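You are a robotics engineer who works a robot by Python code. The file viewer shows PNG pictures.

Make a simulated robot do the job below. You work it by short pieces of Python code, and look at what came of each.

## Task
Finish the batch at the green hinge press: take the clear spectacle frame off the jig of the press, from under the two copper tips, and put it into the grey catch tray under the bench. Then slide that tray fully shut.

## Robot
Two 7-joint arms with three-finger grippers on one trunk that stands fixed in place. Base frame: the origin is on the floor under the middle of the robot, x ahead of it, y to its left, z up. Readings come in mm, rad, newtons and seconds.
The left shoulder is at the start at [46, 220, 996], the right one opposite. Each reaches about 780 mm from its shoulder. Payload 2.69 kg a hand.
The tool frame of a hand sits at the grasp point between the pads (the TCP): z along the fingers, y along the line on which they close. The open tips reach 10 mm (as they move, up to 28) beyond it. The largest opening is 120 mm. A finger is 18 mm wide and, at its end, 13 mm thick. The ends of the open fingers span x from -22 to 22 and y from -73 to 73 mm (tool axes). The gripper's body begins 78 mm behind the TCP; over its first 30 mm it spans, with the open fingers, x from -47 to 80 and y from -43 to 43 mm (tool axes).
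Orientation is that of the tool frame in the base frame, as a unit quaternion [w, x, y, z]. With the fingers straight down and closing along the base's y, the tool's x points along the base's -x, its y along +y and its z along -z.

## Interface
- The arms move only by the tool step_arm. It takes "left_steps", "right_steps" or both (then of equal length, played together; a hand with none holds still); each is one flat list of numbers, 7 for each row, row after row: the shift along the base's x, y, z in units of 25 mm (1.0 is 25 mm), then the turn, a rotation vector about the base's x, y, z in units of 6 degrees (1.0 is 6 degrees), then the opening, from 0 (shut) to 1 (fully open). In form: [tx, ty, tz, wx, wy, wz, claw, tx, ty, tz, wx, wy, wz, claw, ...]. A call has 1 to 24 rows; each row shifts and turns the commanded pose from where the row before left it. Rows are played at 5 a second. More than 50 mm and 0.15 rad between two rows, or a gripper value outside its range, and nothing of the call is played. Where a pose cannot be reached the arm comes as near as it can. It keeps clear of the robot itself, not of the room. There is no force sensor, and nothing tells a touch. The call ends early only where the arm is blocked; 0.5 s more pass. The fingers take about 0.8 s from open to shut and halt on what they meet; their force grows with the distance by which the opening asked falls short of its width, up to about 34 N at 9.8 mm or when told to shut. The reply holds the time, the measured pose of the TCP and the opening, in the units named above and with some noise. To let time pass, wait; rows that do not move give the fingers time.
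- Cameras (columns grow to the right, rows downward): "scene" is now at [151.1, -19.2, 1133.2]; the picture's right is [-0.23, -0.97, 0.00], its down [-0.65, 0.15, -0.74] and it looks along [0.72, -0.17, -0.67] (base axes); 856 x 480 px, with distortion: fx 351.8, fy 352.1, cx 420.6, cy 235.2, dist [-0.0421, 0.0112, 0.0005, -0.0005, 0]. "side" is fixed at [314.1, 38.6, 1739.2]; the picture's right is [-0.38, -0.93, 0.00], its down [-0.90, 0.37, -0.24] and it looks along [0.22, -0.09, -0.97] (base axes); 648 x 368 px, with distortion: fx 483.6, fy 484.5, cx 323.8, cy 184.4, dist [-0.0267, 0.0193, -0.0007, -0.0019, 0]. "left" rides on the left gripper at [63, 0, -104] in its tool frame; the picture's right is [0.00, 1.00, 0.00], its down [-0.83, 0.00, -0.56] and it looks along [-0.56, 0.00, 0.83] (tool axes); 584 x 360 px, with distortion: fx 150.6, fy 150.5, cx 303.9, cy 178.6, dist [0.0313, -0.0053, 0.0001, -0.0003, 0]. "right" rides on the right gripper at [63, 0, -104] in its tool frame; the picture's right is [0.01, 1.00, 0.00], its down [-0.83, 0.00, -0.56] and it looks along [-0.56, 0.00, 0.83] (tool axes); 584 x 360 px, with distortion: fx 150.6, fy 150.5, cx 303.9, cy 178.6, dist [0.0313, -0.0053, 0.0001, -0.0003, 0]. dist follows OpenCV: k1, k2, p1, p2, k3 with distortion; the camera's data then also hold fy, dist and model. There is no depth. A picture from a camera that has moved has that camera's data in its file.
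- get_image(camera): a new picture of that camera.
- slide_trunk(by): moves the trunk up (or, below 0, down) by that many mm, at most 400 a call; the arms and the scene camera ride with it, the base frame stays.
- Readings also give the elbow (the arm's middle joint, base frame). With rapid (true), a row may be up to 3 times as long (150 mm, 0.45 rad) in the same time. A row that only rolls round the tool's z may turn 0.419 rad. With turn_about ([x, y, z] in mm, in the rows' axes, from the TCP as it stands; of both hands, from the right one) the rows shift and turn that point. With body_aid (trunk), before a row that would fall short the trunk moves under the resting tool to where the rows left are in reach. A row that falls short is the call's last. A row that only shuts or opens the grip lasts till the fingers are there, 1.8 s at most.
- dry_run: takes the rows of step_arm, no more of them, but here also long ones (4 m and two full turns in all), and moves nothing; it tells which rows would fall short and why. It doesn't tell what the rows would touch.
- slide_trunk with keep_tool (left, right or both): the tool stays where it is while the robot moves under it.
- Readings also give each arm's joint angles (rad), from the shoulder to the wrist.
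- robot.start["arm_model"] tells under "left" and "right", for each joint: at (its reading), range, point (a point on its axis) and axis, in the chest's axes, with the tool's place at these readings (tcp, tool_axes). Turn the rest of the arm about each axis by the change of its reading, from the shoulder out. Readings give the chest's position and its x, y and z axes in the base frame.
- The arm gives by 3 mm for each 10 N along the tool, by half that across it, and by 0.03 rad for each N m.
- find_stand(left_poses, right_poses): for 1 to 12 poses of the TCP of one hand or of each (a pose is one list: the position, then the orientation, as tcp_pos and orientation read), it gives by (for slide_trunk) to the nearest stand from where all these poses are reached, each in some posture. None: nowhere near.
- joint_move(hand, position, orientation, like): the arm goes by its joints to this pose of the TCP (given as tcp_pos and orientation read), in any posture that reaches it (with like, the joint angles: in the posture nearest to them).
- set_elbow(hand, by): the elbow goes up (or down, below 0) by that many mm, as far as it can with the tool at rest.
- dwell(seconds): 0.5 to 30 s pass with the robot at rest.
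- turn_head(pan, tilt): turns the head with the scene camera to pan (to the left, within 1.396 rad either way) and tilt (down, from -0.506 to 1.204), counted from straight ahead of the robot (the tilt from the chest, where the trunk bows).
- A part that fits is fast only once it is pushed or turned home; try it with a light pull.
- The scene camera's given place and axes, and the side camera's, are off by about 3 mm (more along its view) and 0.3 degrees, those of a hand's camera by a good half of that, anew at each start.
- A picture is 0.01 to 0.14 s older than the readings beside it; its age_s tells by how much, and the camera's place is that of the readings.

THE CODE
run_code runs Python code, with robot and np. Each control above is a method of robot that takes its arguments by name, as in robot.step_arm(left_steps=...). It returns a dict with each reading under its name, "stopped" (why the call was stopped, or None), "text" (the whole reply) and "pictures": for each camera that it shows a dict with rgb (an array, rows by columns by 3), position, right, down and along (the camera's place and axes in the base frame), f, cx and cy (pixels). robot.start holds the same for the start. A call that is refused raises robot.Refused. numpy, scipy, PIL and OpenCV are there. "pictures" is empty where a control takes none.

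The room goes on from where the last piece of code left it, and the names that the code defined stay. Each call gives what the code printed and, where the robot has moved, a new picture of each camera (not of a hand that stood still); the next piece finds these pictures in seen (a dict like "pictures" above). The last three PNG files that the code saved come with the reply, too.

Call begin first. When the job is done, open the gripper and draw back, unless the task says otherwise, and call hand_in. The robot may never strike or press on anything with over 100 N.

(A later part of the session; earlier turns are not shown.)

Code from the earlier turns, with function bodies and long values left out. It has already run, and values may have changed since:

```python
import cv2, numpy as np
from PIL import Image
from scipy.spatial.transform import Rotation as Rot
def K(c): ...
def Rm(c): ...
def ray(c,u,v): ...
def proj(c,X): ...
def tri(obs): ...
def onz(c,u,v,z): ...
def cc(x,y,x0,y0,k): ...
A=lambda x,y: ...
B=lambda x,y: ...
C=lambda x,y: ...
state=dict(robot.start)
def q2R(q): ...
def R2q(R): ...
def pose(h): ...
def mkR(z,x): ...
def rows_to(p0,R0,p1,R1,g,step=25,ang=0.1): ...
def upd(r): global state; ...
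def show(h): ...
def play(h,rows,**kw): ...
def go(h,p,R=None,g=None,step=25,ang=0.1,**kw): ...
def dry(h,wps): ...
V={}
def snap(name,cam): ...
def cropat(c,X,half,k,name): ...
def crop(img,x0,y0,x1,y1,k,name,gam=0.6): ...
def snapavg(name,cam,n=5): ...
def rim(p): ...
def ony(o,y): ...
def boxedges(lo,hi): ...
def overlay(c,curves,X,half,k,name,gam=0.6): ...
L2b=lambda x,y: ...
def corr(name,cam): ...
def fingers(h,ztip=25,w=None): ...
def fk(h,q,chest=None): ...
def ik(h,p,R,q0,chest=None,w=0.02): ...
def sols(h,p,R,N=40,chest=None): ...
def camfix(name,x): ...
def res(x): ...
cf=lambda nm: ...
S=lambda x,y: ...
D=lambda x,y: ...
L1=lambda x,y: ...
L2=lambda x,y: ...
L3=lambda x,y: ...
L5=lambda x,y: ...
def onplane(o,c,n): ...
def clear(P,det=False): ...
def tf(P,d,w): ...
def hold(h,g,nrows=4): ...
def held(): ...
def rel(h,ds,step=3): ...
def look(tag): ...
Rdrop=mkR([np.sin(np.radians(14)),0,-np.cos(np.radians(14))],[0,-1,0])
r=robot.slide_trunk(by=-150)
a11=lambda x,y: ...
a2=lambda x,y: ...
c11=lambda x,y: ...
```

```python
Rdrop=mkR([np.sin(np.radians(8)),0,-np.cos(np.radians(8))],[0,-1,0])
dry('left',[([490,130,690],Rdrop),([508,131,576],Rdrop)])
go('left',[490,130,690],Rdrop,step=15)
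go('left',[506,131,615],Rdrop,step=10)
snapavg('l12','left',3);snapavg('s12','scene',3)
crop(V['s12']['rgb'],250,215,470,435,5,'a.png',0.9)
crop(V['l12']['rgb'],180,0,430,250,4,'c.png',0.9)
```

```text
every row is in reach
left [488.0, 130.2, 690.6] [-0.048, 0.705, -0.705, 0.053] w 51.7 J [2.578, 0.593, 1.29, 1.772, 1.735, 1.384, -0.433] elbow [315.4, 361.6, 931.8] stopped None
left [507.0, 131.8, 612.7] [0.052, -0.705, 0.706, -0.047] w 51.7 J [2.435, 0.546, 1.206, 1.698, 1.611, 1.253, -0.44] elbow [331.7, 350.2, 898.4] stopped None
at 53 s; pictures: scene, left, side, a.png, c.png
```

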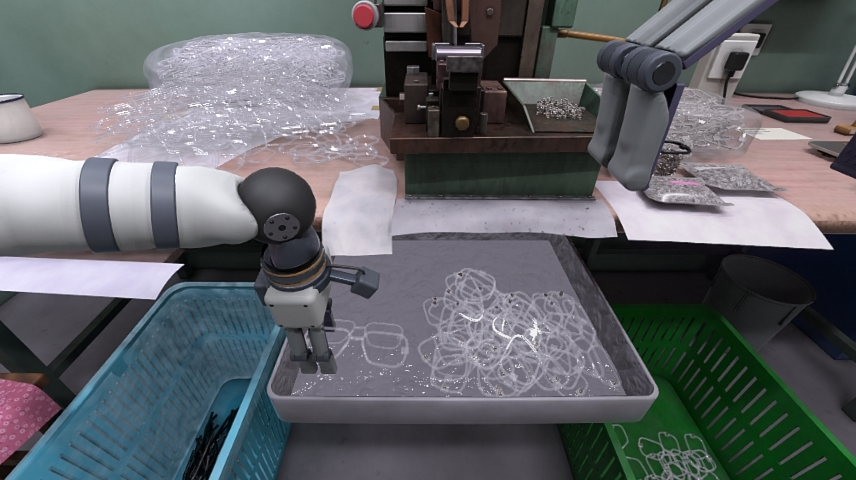

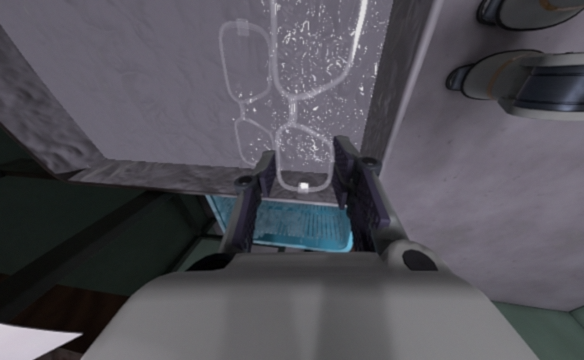

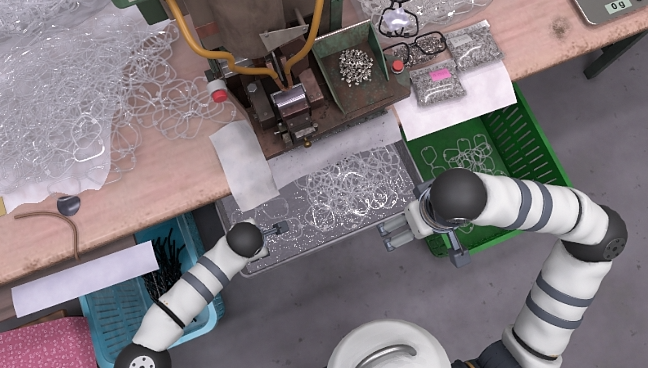

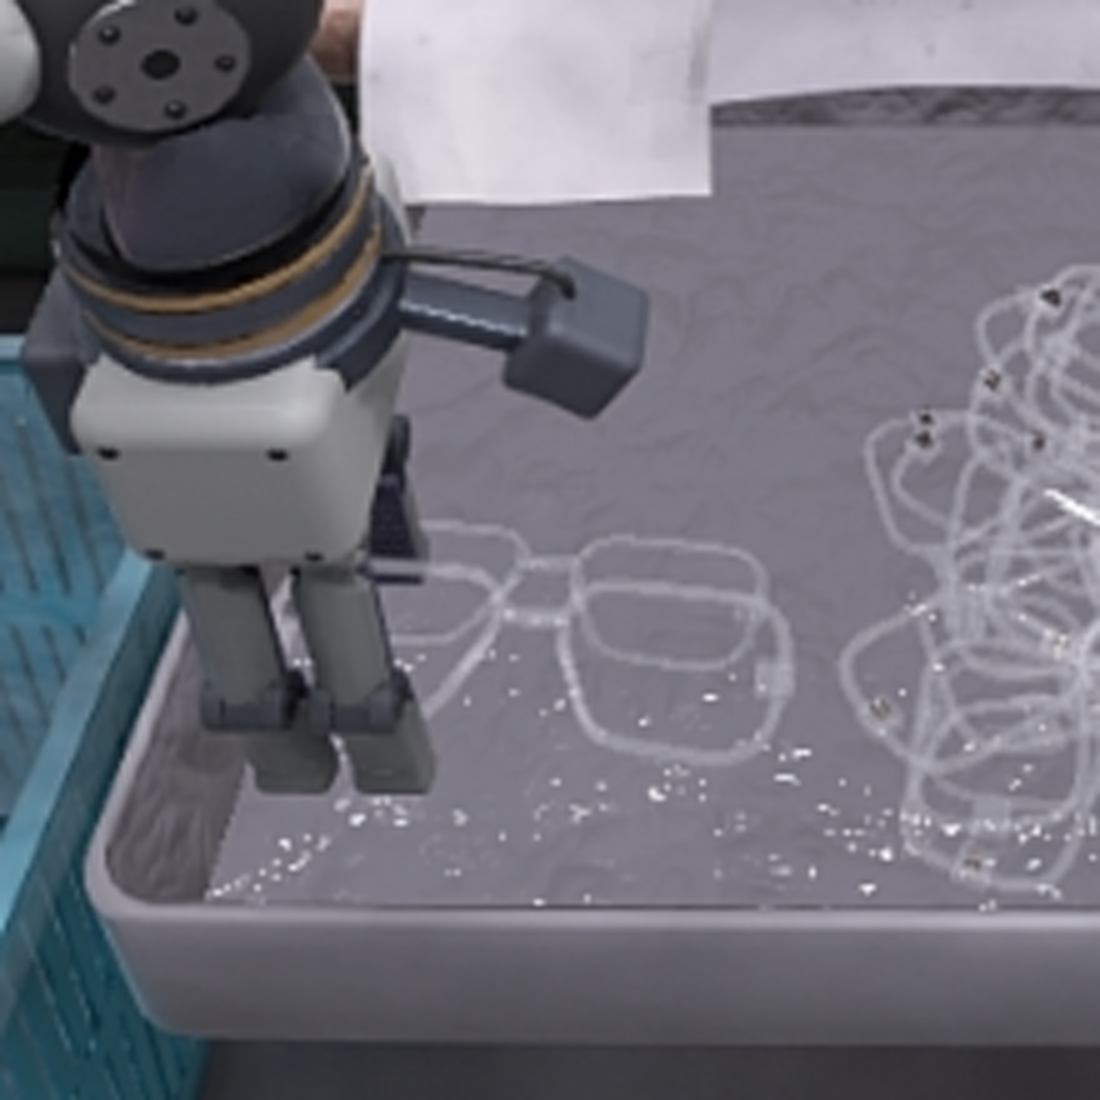

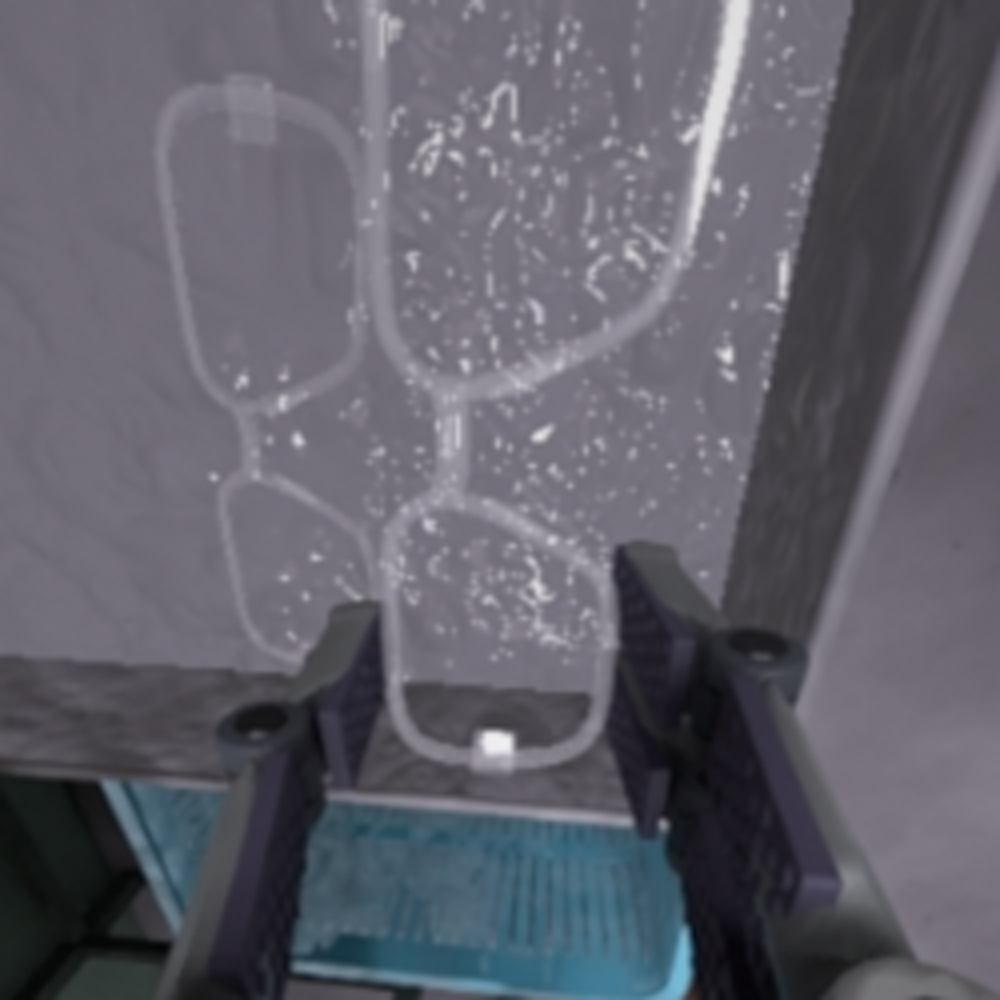

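```python
c12=lambda x,y:(cf('l12'),*cc(x,y,180,0,4))
print(tri([a11(548,563),a2(520,507),c11(360,548),c12(250,440)]))
print(tri([a11(750,607),a2(722,545),c12(251,108)]))
print(tri([a11(690,667),c12(360,220)]))
print(onz(*c12(770,400),540),onz(*c12(900,380),585),onz(*c12(450,683),540),onz(*c12(450,808),585))
```

```text
(array([584.6,  98.4, 546.7]), [0.7, 1.2, 0.4, 0.6])
(array([570.2,  33.3, 542.5]), [0.9, 1.2, 0.9])
(array([549.9,  50.9, 537.8]), [0.8, 0.8])
[449.3  87.4 540. ] [439.6  79.2 585. ] [534. 175. 540.] [525.5 191.1 585. ]
at 53 s; pictures: none, as the robot has not moved
```

```python
go('left',[504,131,575],Rdrop,step=6)
hold('left',64/120,5)
snapavg('l13','left',3);snapavg('s13','scene',3)
crop(V['l13']['rgb'],180,0,430,250,4,'c.png',0.9)
rel('left',[(-5,0,50)],step=8)
rel('left',[(-30,0,50)],step=15)
snapavg('l14','left',3);snapavg('s14','scene',3)
crop(V['s14']['rgb'],250,215,470,435,5,'a.png',0.9)
crop(V['l14']['rgb'],180,0,430,250,4,'b.png',0.9)
```

```text
left [504.3, 131.3, 576.1] [-0.047, 0.706, -0.705, 0.05] w 51.7 J [2.368, 0.539, 1.168, 1.698, 1.546, 1.182, -0.41] elbow [337.6, 347.8, 878.4] stopped None
left [504.2, 131.2, 576.1] [-0.047, 0.706, -0.705, 0.05] w 63.7 J [2.368, 0.539, 1.168, 1.698, 1.546, 1.18, -0.41] elbow [337.6, 347.8, 878.4] stopped None
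left [500.1, 130.1, 627.6] [-0.048, 0.705, -0.705, 0.05] w 63.7 J [2.468, 0.565, 1.213, 1.742, 1.63, 1.265, -0.422] elbow [327.3, 351.0, 906.5] stopped None
left [469.7, 129.8, 676.0] [-0.047, 0.706, -0.705, 0.051] w 63.7 J [2.581, 0.62, 1.258, 1.873, 1.71, 1.349, -0.363] elbow [312.2, 366.6, 932.6] stopped None
at 59 s; pictures: scene, left, side, c.png, a.png, b.png
```

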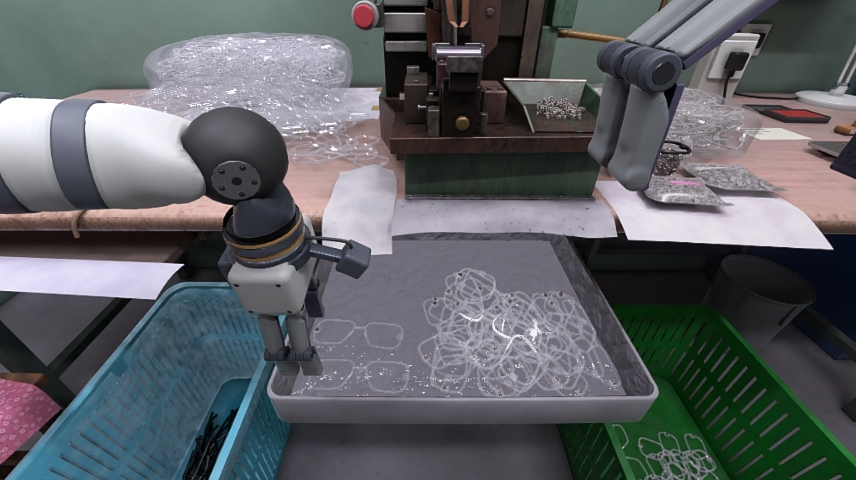

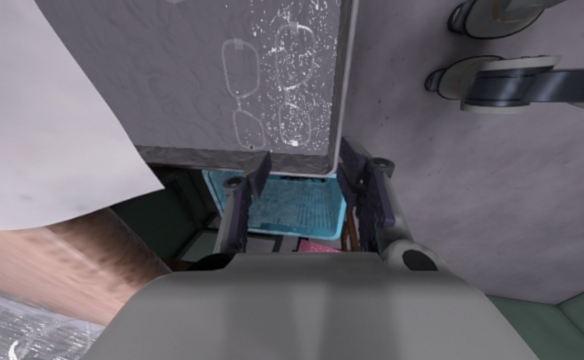

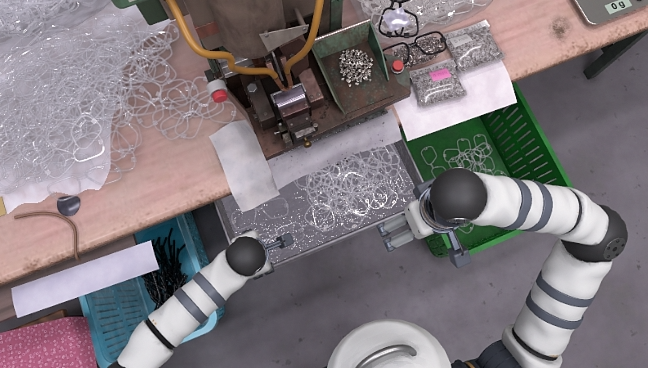

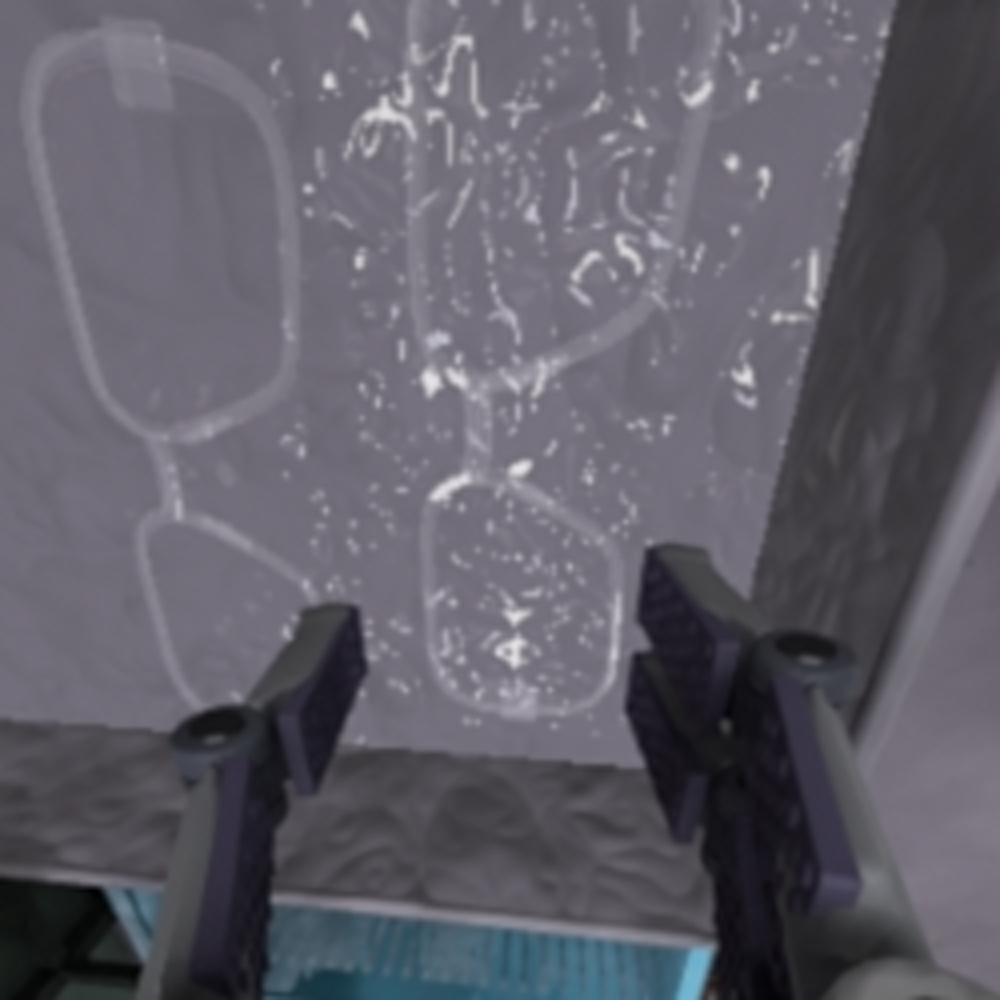

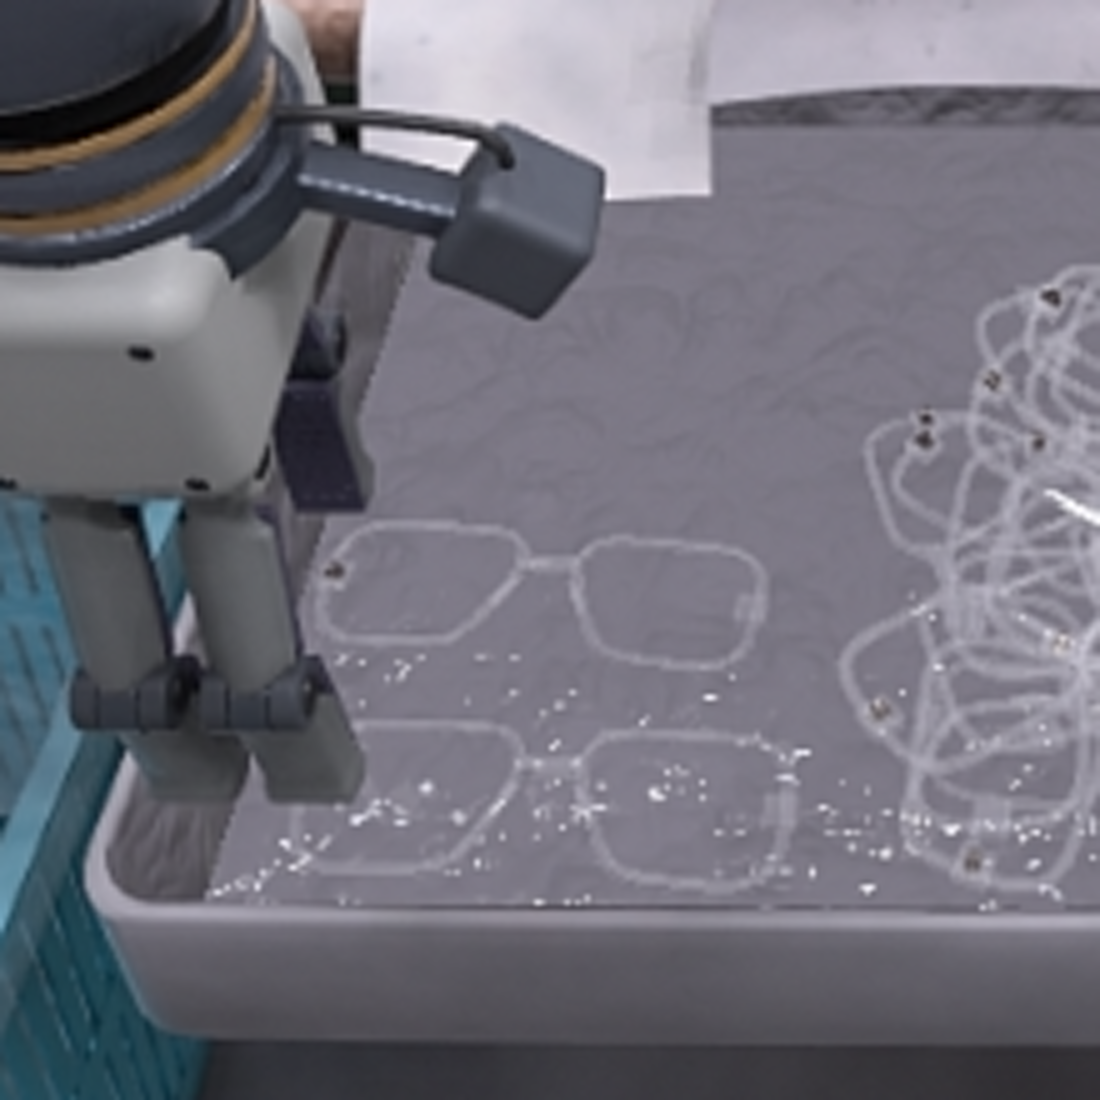

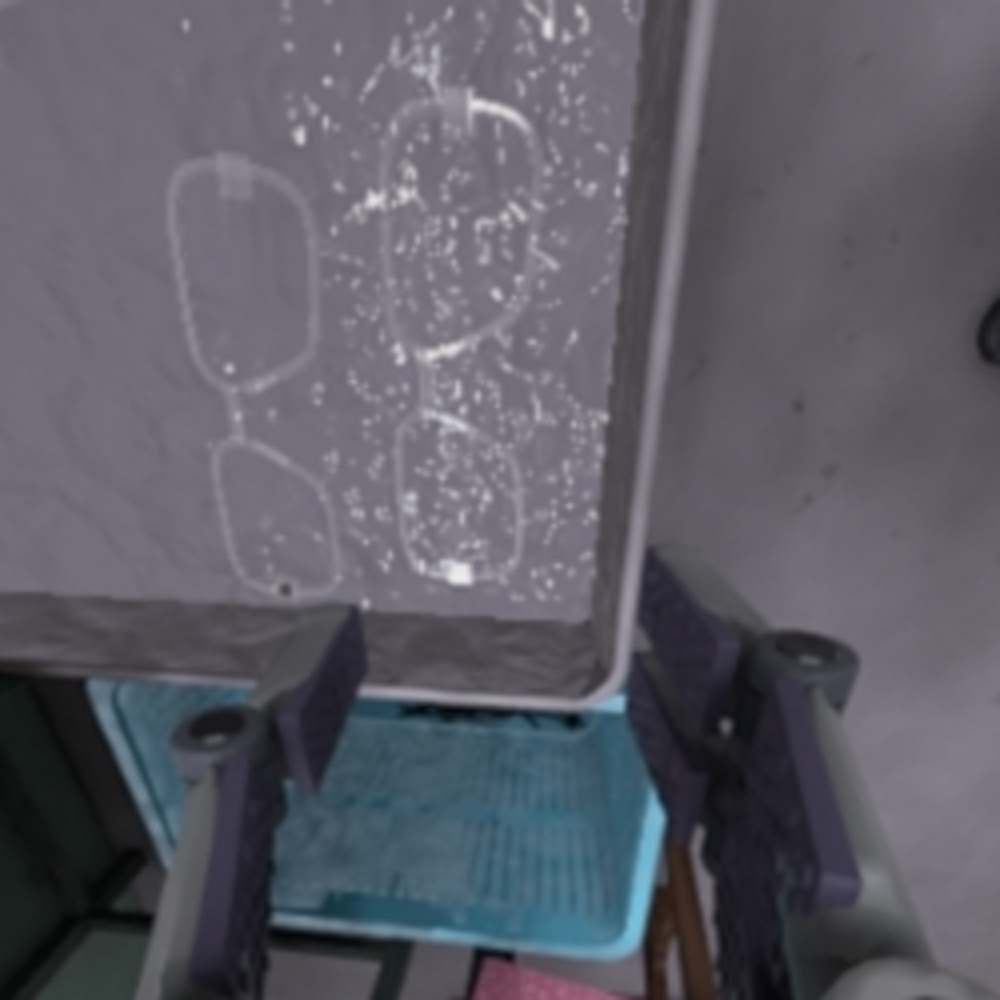

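```python
def Rp(deg,yaw=0):
    a=np.radians(deg);return Rot.from_euler('z',yaw,degrees=True)*mkR([np.cos(a),0,-np.sin(a)],[0,0,1])
for dg,yw in [(25,0),(25,-20),(15,-25),(35,-15)]:
    print(dg,yw,robot.find_stand(left_poses=[list(map(float,p))+R2q(Rp(dg,yw)) for p in [[390,-30,570],[550,-30,570],[720,-30,570]]])['text'])
    dry('left',[([400,80,690],Rdrop),([385,20,660],Rp(dg,yw)),([385,-20,570],Rp(dg,yw)),([720,-20,570],Rp(dg,yw))])
    q=np.array(state['left_joint angles'])
    for p in ([385,-20,570],[550,-20,570],[720,-20,570]):
        q,e=ik('left',np.array(p,float),Rp(dg,yw),q);pts=fk('left',q)[2];print(q.round(2),round(e,3),pts[3].round(0),pts[5].round(0))
```

```text
25 0 by: -100.0
left hand would fall short: row 2, 3 (row 2: joint 4 at its end (1 is at the shoulder); short by 34.0 mm and 0.908 rad; another posture of the arm reaches the last pose; with body_aid the robot looks for a place from which the rows are in reach)
[ 2.13 -0.21  0.87  2.13  0.46  2.01  2.53] 0.0 [352. 136. 807.] [185. -20. 663.]
[ 2.26 -0.06  0.85  1.72  0.4   1.43  2.31] 0.0 [365. 182. 843.] [350. -20. 663.]
[ 2.09 -0.18  0.85  0.8   0.53  0.78  1.94] 0.0 [353. 146. 796.] [520. -20. 663.]
25 -20 by: 0.0
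left hand would fall short: row 2, 3 (row 2: joint 4 at its end (1 is at the shoulder); short by 32.0 mm and 0.75 rad; another posture of the arm reaches the last pose; with body_aid the robot looks for a place from which the rows are in reach)
[ 1.54  0.38  1.29  2.31 -0.37  1.67  1.55] 0.0 [291. 302. 666.] [197.  48. 663.]
[ 1.73  0.41  1.46  1.86 -0.09  1.14  1.54] 0.0 [321. 310. 717.] [362.  48. 663.]
[1.87 0.13 1.47 0.97 0.16 0.52 1.41] 0.0 [350. 229. 748.] [532.  48. 663.]
15 -25 by: 0.0
left hand would fall short: row 2, 3, 4 (row 2: joint 4 at its end (1 is at the shoulder); short by 37.0 mm and 0.873 rad; another posture of the arm reaches the last pose; with body_aid the robot looks for a place from which the rows are in reach)
[ 1.53  0.45  1.18  2.26 -0.64  1.53  1.62] 0.0 [282. 322. 666.] [192.  70. 627.]
[ 1.74  0.45  1.33  1.83 -0.4   1.03  1.75] 0.0 [317. 322. 717.] [357.  70. 627.]
[ 1.81  0.16  1.44  0.95 -0.42  0.41  1.91] 0.0 [343. 239. 731.] [527.  70. 627.]
35 -15 by: -100.0
left hand would fall short: row 2, 3 (row 2: joint 4 at its end (1 is at the shoulder); short by 24.0 mm and 0.559 rad; another posture of the arm reaches the last pose; with body_aid the robot looks for a place from which the rows are in reach)
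[ 1.61  0.3   1.38  2.31 -0.06  1.8   1.58] 0.0 [309. 278. 680.] [211.  27. 696.]
[1.76 0.35 1.55 1.83 0.18 1.26 1.43] 0.0 [331. 292. 725.] [376.  27. 696.]
[1.88 0.05 1.61 0.88 0.5  0.68 1.04] 0.0 [352. 206. 753.] [546.  27. 696.]
at 59 s; pictures: scene, side
```

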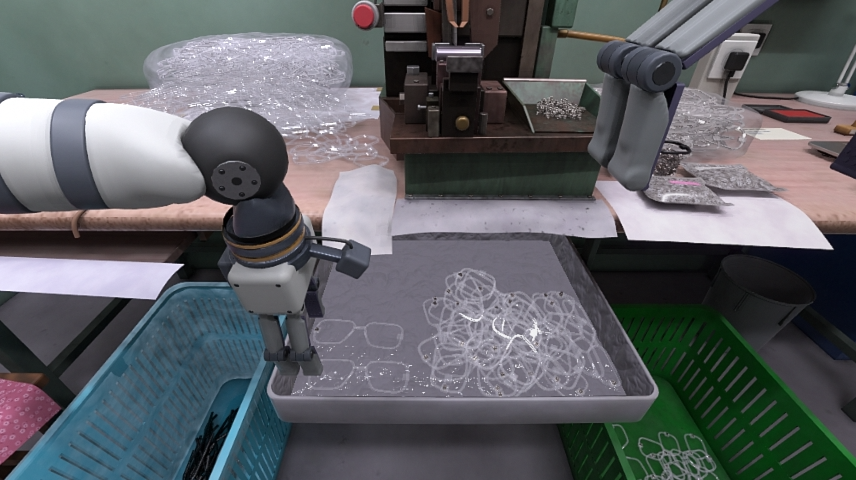

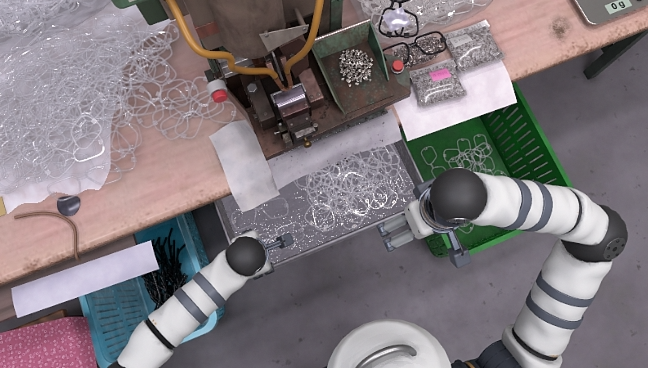

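```python
def Rq(deg,yaw=0):
    a=np.radians(deg);return Rot.from_euler('z',yaw,degrees=True)*mkR([np.cos(a),0,-np.sin(a)],[0,-1,0])
dry('left',[([470,60,645],Rq(15,-25))])
dry('left',[([470,60,645],Rq(15,-25)),([390,0,640],Rq(30,-30)),([390,-20,570],Rq(30,-30)),([550,-20,570],Rq(25,-20)),([720,-20,570],Rq(20,-15))])
```

```text
every row is in reach
left hand would fall short: row 2 (row 2: joint 4 at its end (1 is at the shoulder); short by 38.0 mm and 0.105 rad; another posture of the arm reaches the last pose; with body_aid the robot looks for a place from which the rows are in reach)
at 59 s; pictures: scene, side
```

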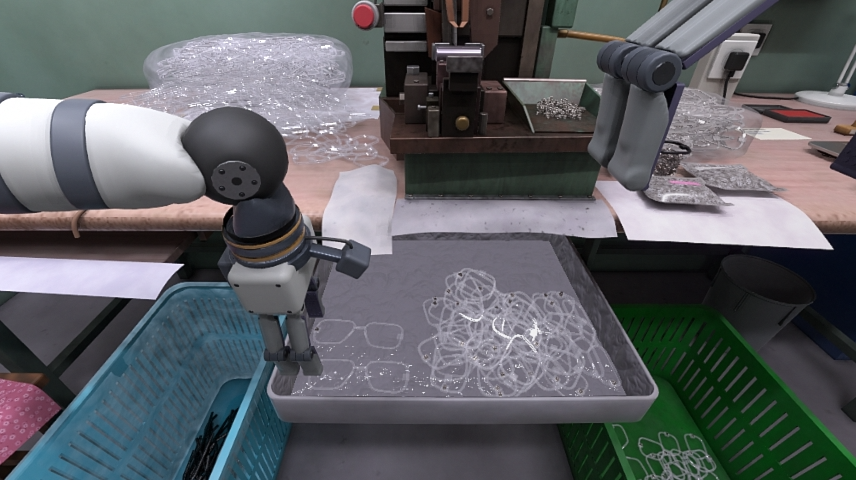

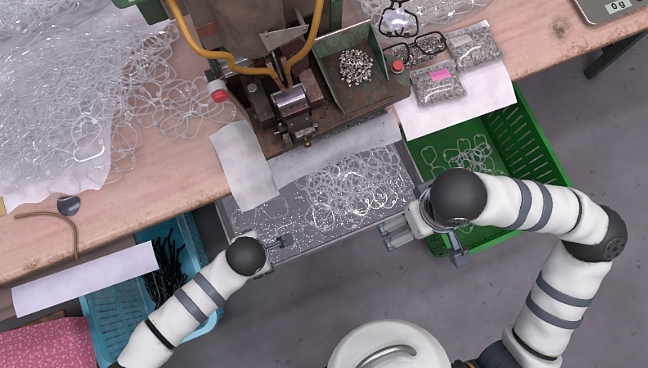

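```python
go('left',[475,50,660],Rq(20,-30),step=15,ang=0.08)
snapavg('l15','left',5);snapavg('s15','scene',3)
crop(V['l15']['rgb'],130,0,470,270,3,'a.png',0.55)
print(V['l15']['position'])
```

```text
left [473.9, 50.9, 658.3] [0.286, -0.413, 0.709, -0.495] w 63.7 J [2.164, 0.784, 1.105, 2.4, -0.147, 1.096, 0.176] elbow [297.4, 407.8, 825.1] stopped None
[357.8  44.6 694.3]
at 63 s; pictures: scene, left, side, a.png
```

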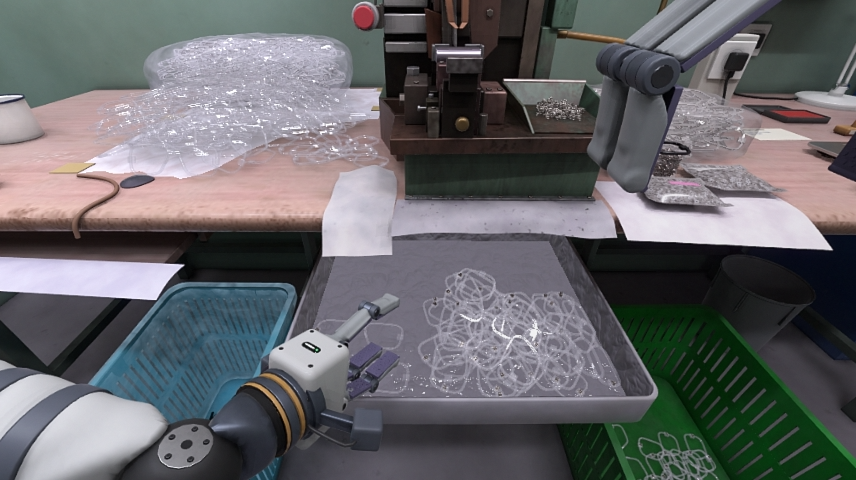

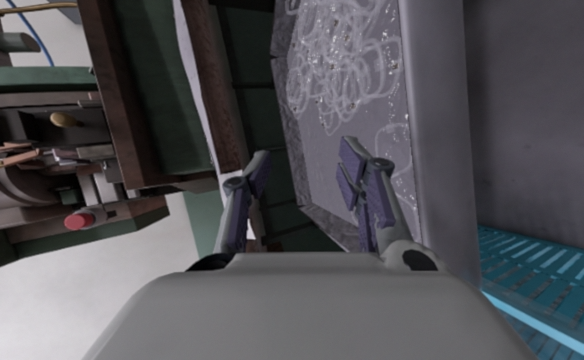

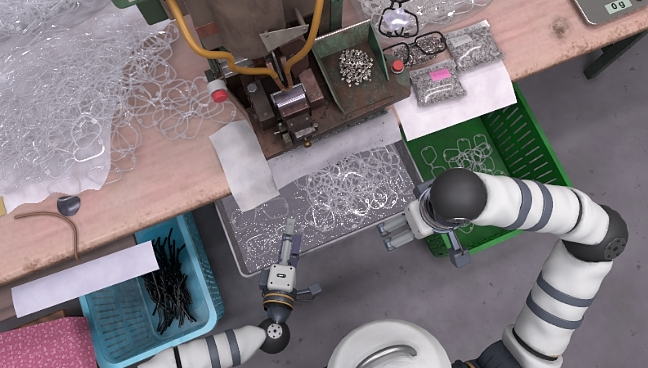

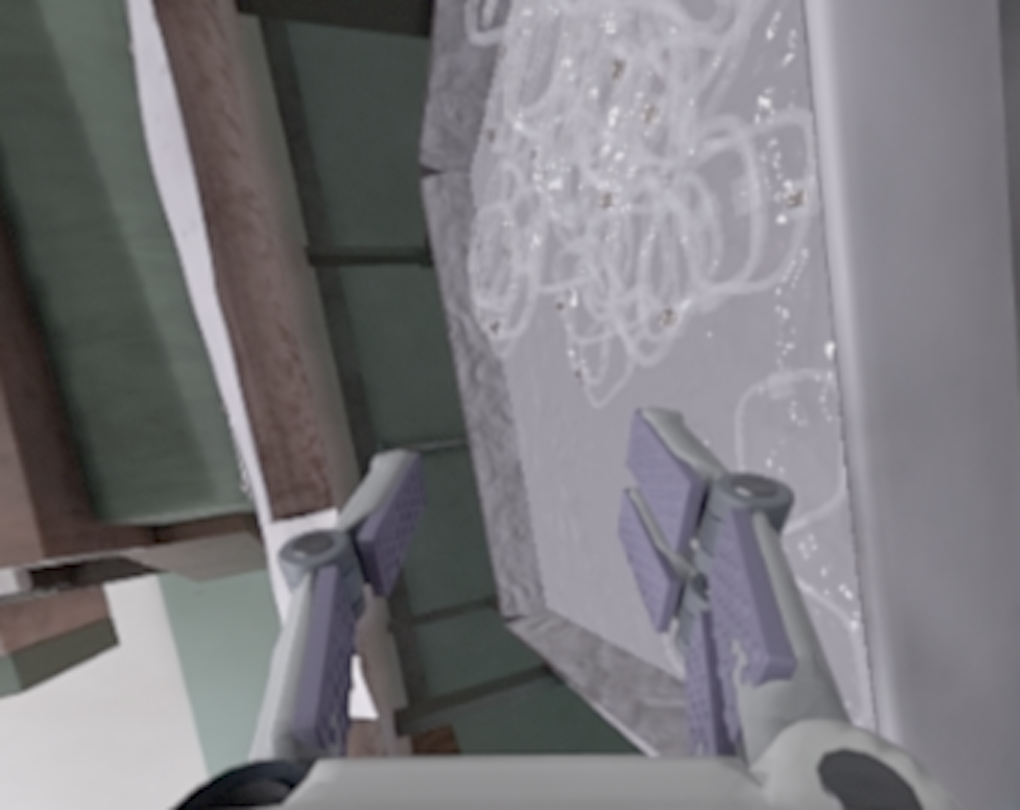

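```python
def rect(c,along,name,f=600,W=1200,H=700,gam=0.55):
    z=np.array(along,float);z/=np.linalg.norm(z);x=np.cross(z,[0,0,1.]);x/=np.linalg.norm(x);y=np.cross(z,x)
    uu,vv=np.meshgrid(np.arange(W)-W/2,np.arange(H)-H/2)
    d=(uu[...,None]*x+vv[...,None]*y+f*z).reshape(-1,3)
    m=proj(c,np.array(c['position'])+d).reshape(H,W,2).astype(np.float32)
    a=cv2.remap(c['rgb'].astype(np.float32)/255,m[...,0],m[...,1],cv2.INTER_CUBIC)
    Image.fromarray((np.clip(a,0,1)**gam*255).astype(np.uint8)).save(name)
    return dict(position=np.array(c['position']),right=x,down=y,along=z,f=f,fy=f,cx=W/2,cy=H/2,dist=np.zeros(5))
r15=rect(cf('l15'),[1,-0.1,-0.15],'a.png')
for dg,yw in [(45,-30),(35,-40),(50,-20)]:
    dry('left',[([400,-20,650],Rq(dg,yw)),([400,-30,575],Rq(dg,yw)),([480,-30,570],Rq(35,-25)),([560,-30,570],Rq(20,-20)),([720,-30,570],Rq(20,-20))])
```

```text
every row is in reach
every row is in reach
every row is in reach
at 63 s; pictures: scene, side, a.png
```

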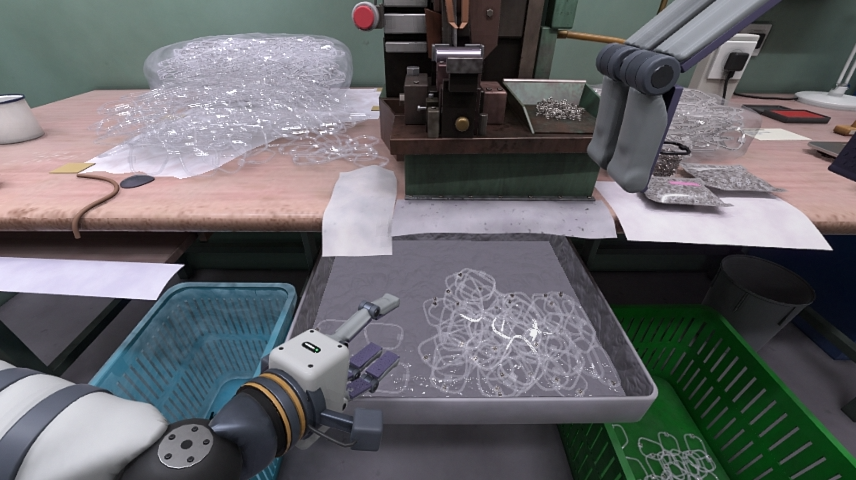

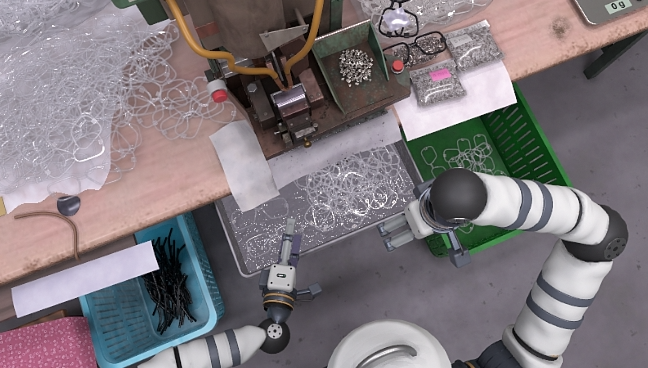

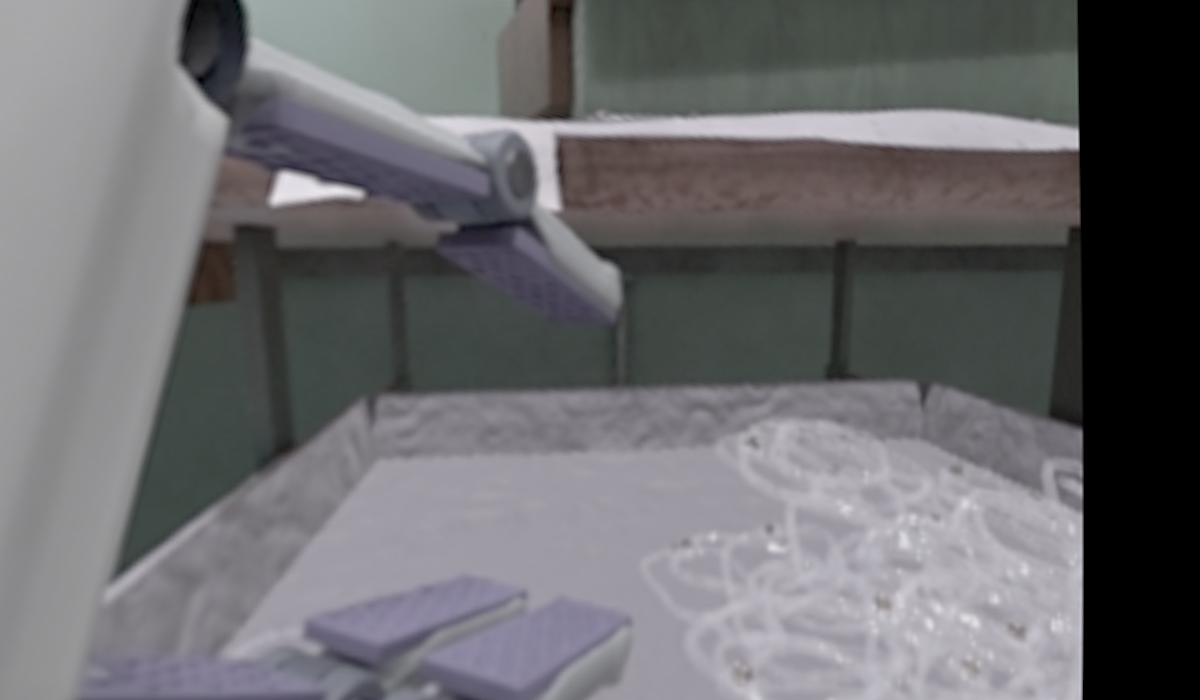

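```python
print('back corners',onz(r15,372,396,585),onz(r15,922,382,585))
print('front hanger',ony((r15,272,400),205),ony((r15,1068,380),-310))
print('rear hanger',ony((r15,398,340),205),ony((r15,840,320),-310))
print('post',ony((r15,622,370),-52))
c=cf('s15')
print('face bottom',[ (x,(lambda o,d:(o+d*(x-o[0])/d[0]).round(1))(*ray(c,460,423))) for x in (438,445,450)])
print('rim',onz(c,460,399,585),onz(c,268,388,585),onz(c,658,390,585))
go('left',[400,-25,650],Rq(45,-25),g=0.0,step=15,ang=0.08)
go('left',[395,-35,582],Rq(45,-25),step=12)
snapavg('l16','left',5);snapavg('s16','scene',3);snapavg('d16','side',3)
r16=rect(cf('l16'),[1,0.1,-0.4],'a.png',f=450)
```

```text
back corners [851.1 179.5 585. ] [ 860.1 -300.   585. ]
front hanger [731.7 205.  610.3] [ 722.2 -310.   614.2]
rear hanger [1059.2  205.   603.8] [1034.5 -310.   624.1]
post [1047.4  -52.   566.4]
face bottom [(438, array([438. , -52. , 530.8])), (445, array([445. , -53.5, 517.2])), (450, array([450. , -54.6, 507.5]))]
rim [439.5 -48.5 585. ] [452.8 190.1 585. ] [ 448.2 -298.   585. ]
left [402.0, -24.8, 651.2] [0.205, -0.497, 0.779, -0.323] w 0.1 J [2.288, 0.323, 1.337, 2.384, 0.686, 1.466, 0.18] elbow [358.4, 285.8, 864.5] stopped None
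left [395.3, -35.8, 581.5] [0.206, -0.496, 0.779, -0.324] w 0.1 J [2.121, 0.251, 1.18, 2.293, 0.443, 1.459, 0.243] elbow [362.5, 267.4, 814.4] stopped None
at 66 s; pictures: scene, left, side, a.png
```

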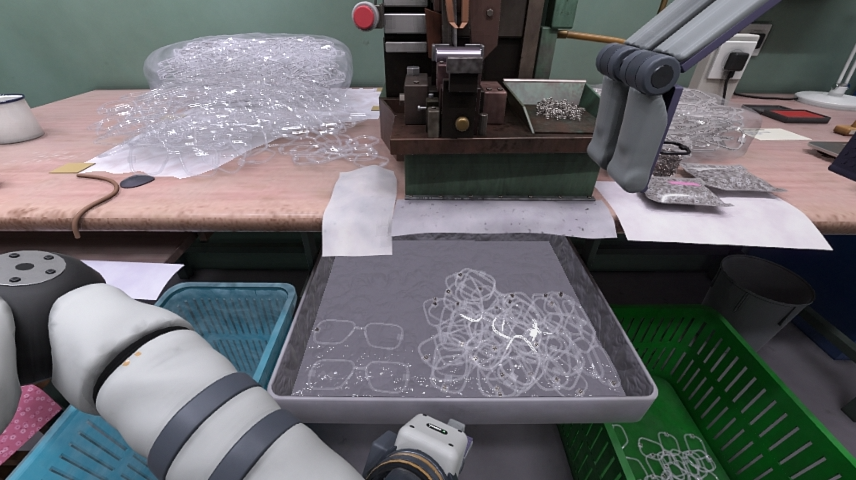

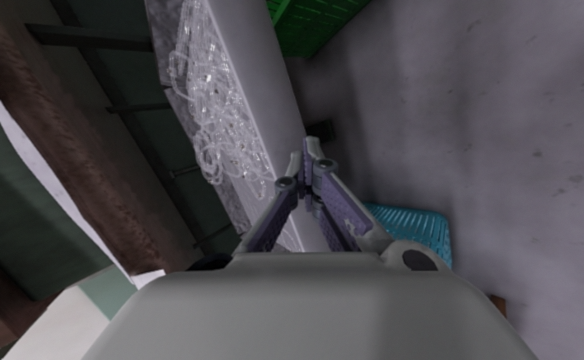

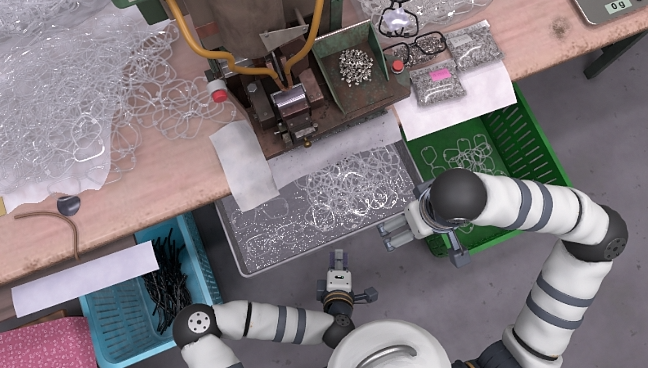

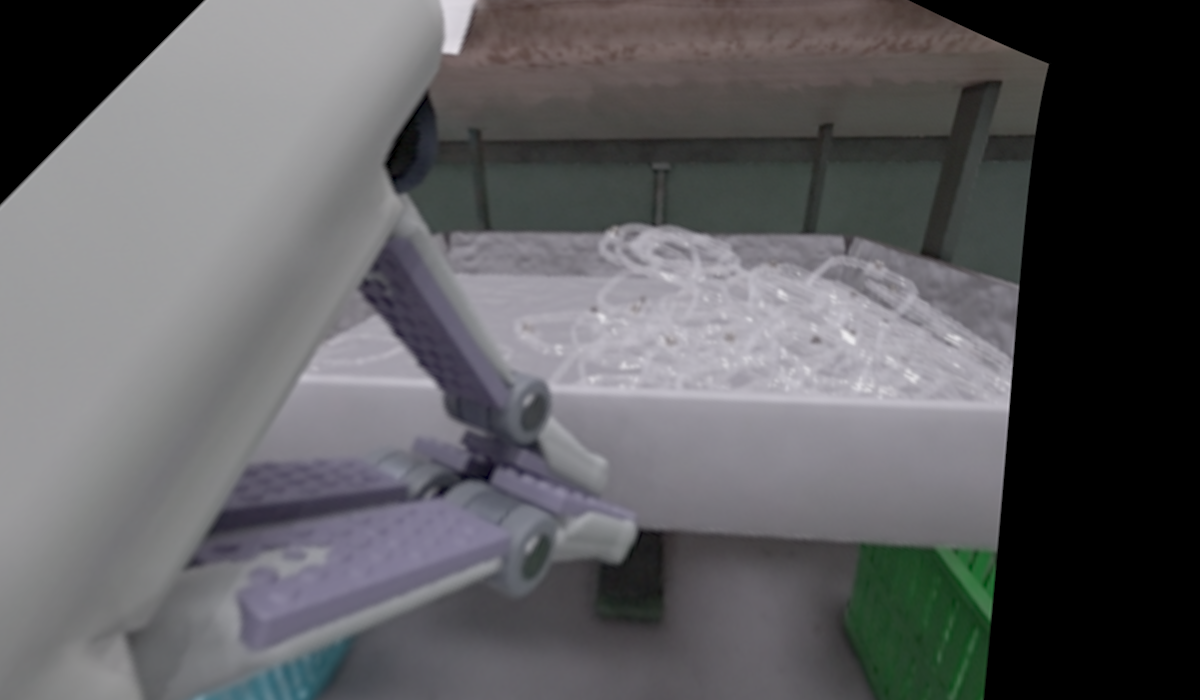

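```python
def tip():
    p,R=pose('left');return p+R.apply([0,0,28])
log=[]
cum=0.0;tip0=tip();print(tip0)
def push(nsteps,dx=7,dtilt=0.0,dyaw=0.0,lim=3.0):
    global cum
    for i in range(nsteps):
        p,R=pose('left');t0=tip()
        ax=np.cross([0,0,1.],R.apply([0,0,1]));ax/=np.linalg.norm(ax)
        w=ax*dtilt+np.array([0,0,dyaw])
        row=[dx/25/2,0,0]+list(map(float,w/6/2))+[0.0]
        r=robot.step_arm(left_steps=row*2,turn_about=list(map(float,R.apply([0,0,28]))));upd(r)
        cum+=dx;t=tip();lag=cum-(t[0]-tip0[0])
        print(t.round(1),'step %.1f lag %.1f'%(t[0]-t0[0],lag),r['stopped'] or '')
        log.append((cum,t,lag))
        if r['stopped'] or dx-(t[0]-t0[0])>lim or (len(log)>3 and lag-log[-4][2]>lim+1.5): print('resistance');break
push(3,7)
push(8,7,dtilt=-1.2)
show('left')
snapavg('l17','left',3);snapavg('s17','scene',3)
r17=rect(cf('l17'),[1,0.1,-0.4],'a.png',f=450)
```

```text
[413.28113108 -44.21005769 561.75285198]
[418.7 -43.4 562.4] step 5.5 lag 1.5 
[425.6 -44.8 563.5] step 6.9 lag 1.6 
[431.6 -44.1 563.8] step 5.9 lag 2.7 
[438.8 -43.  562.4] step 7.3 lag 2.4 
[447.  -43.5 562.3] step 8.1 lag 1.3 
[453.5 -44.7 562.7] step 6.6 lag 1.7 
[460.7 -45.  563. ] step 7.1 lag 1.6 
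[466.8 -43.  562. ] step 6.1 lag 2.5 
[474.  -43.7 561.7] step 7.2 lag 2.3 
[481.4 -43.3 562.2] step 7.5 lag 1.8 
[486.5 -42.9 563.4] step 5.1 lag 3.7 
left [465.9, -33.2, 579.6] [0.245, -0.477, 0.75, -0.388] w 0.1 J [2.107, 0.321, 1.124, 2.122, 0.22, 1.271, 0.225] elbow [357.2, 288.2, 806.1] stopped None
at 75 s; pictures: scene, left, side, a.png
```

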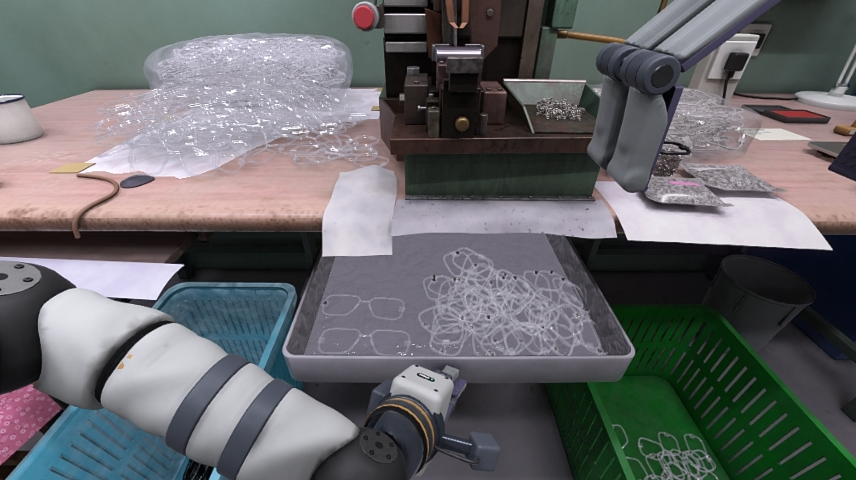

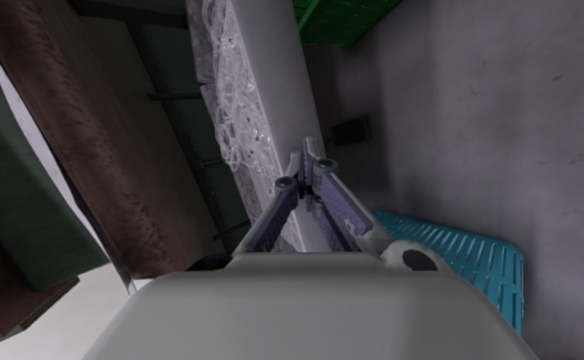

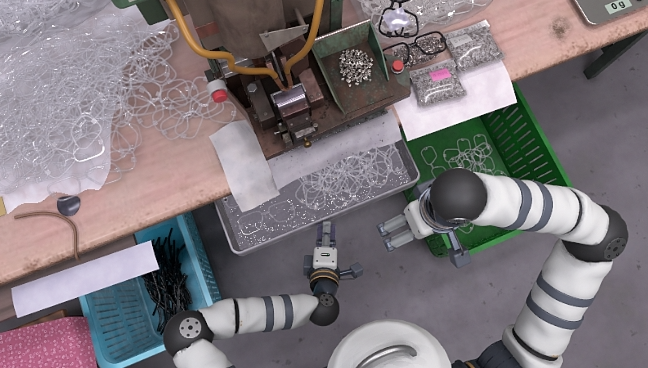

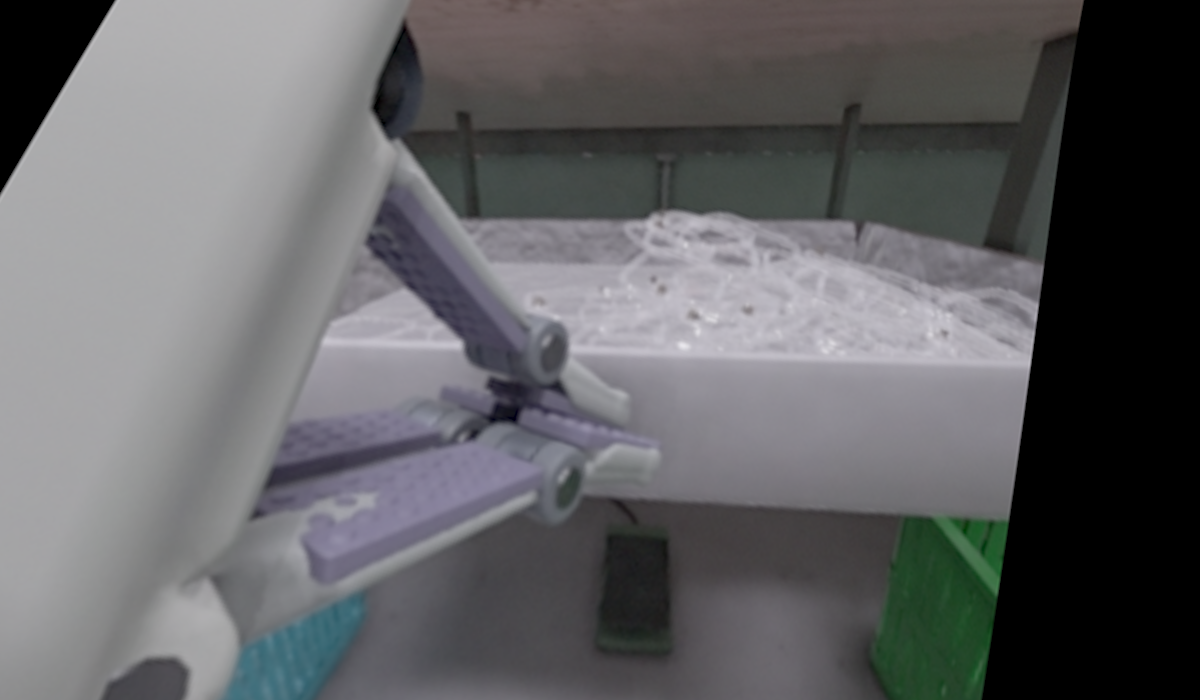

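```python
push(13,7,dtilt=-1.3)
show('left')
snapavg('l18','left',3);snapavg('s18','scene',3)
r18=rect(cf('l18'),[1,0.1,-0.3],'a.png',f=450)
```

```text
[495.8 -43.8 563. ] step 9.3 lag 1.5 
[502.  -43.7 563. ] step 6.2 lag 2.3 
[509.8 -44.2 563.2] step 7.8 lag 1.4 
[515.2 -44.  562.3] step 5.4 lag 3.1 
[522.5 -43.9 563.5] step 7.3 lag 2.8 
[530.5 -44.6 561.9] step 8.0 lag 1.8 
[535.5 -44.3 561.5] step 5.0 lag 3.8 
[544.3 -43.6 562.9] step 8.8 lag 2.0 
[550.  -43.7 563.6] step 5.8 lag 3.2 
[558.1 -43.6 562.5] step 8.0 lag 2.2 
[565.  -44.  562.3] step 6.9 lag 2.3 
[572.6 -44.4 563. ] step 7.6 lag 1.7 
[579.4 -43.5 562.2] step 6.8 lag 1.9 
left [555.4, -32.1, 571.1] [0.312, -0.434, 0.686, -0.495] w 0.1 J [1.99, 0.335, 1.084, 1.801, -0.234, 1.068, 0.38] elbow [345.9, 291.8, 772.6] stopped None
at 85 s; pictures: scene, left, side, a.png
```

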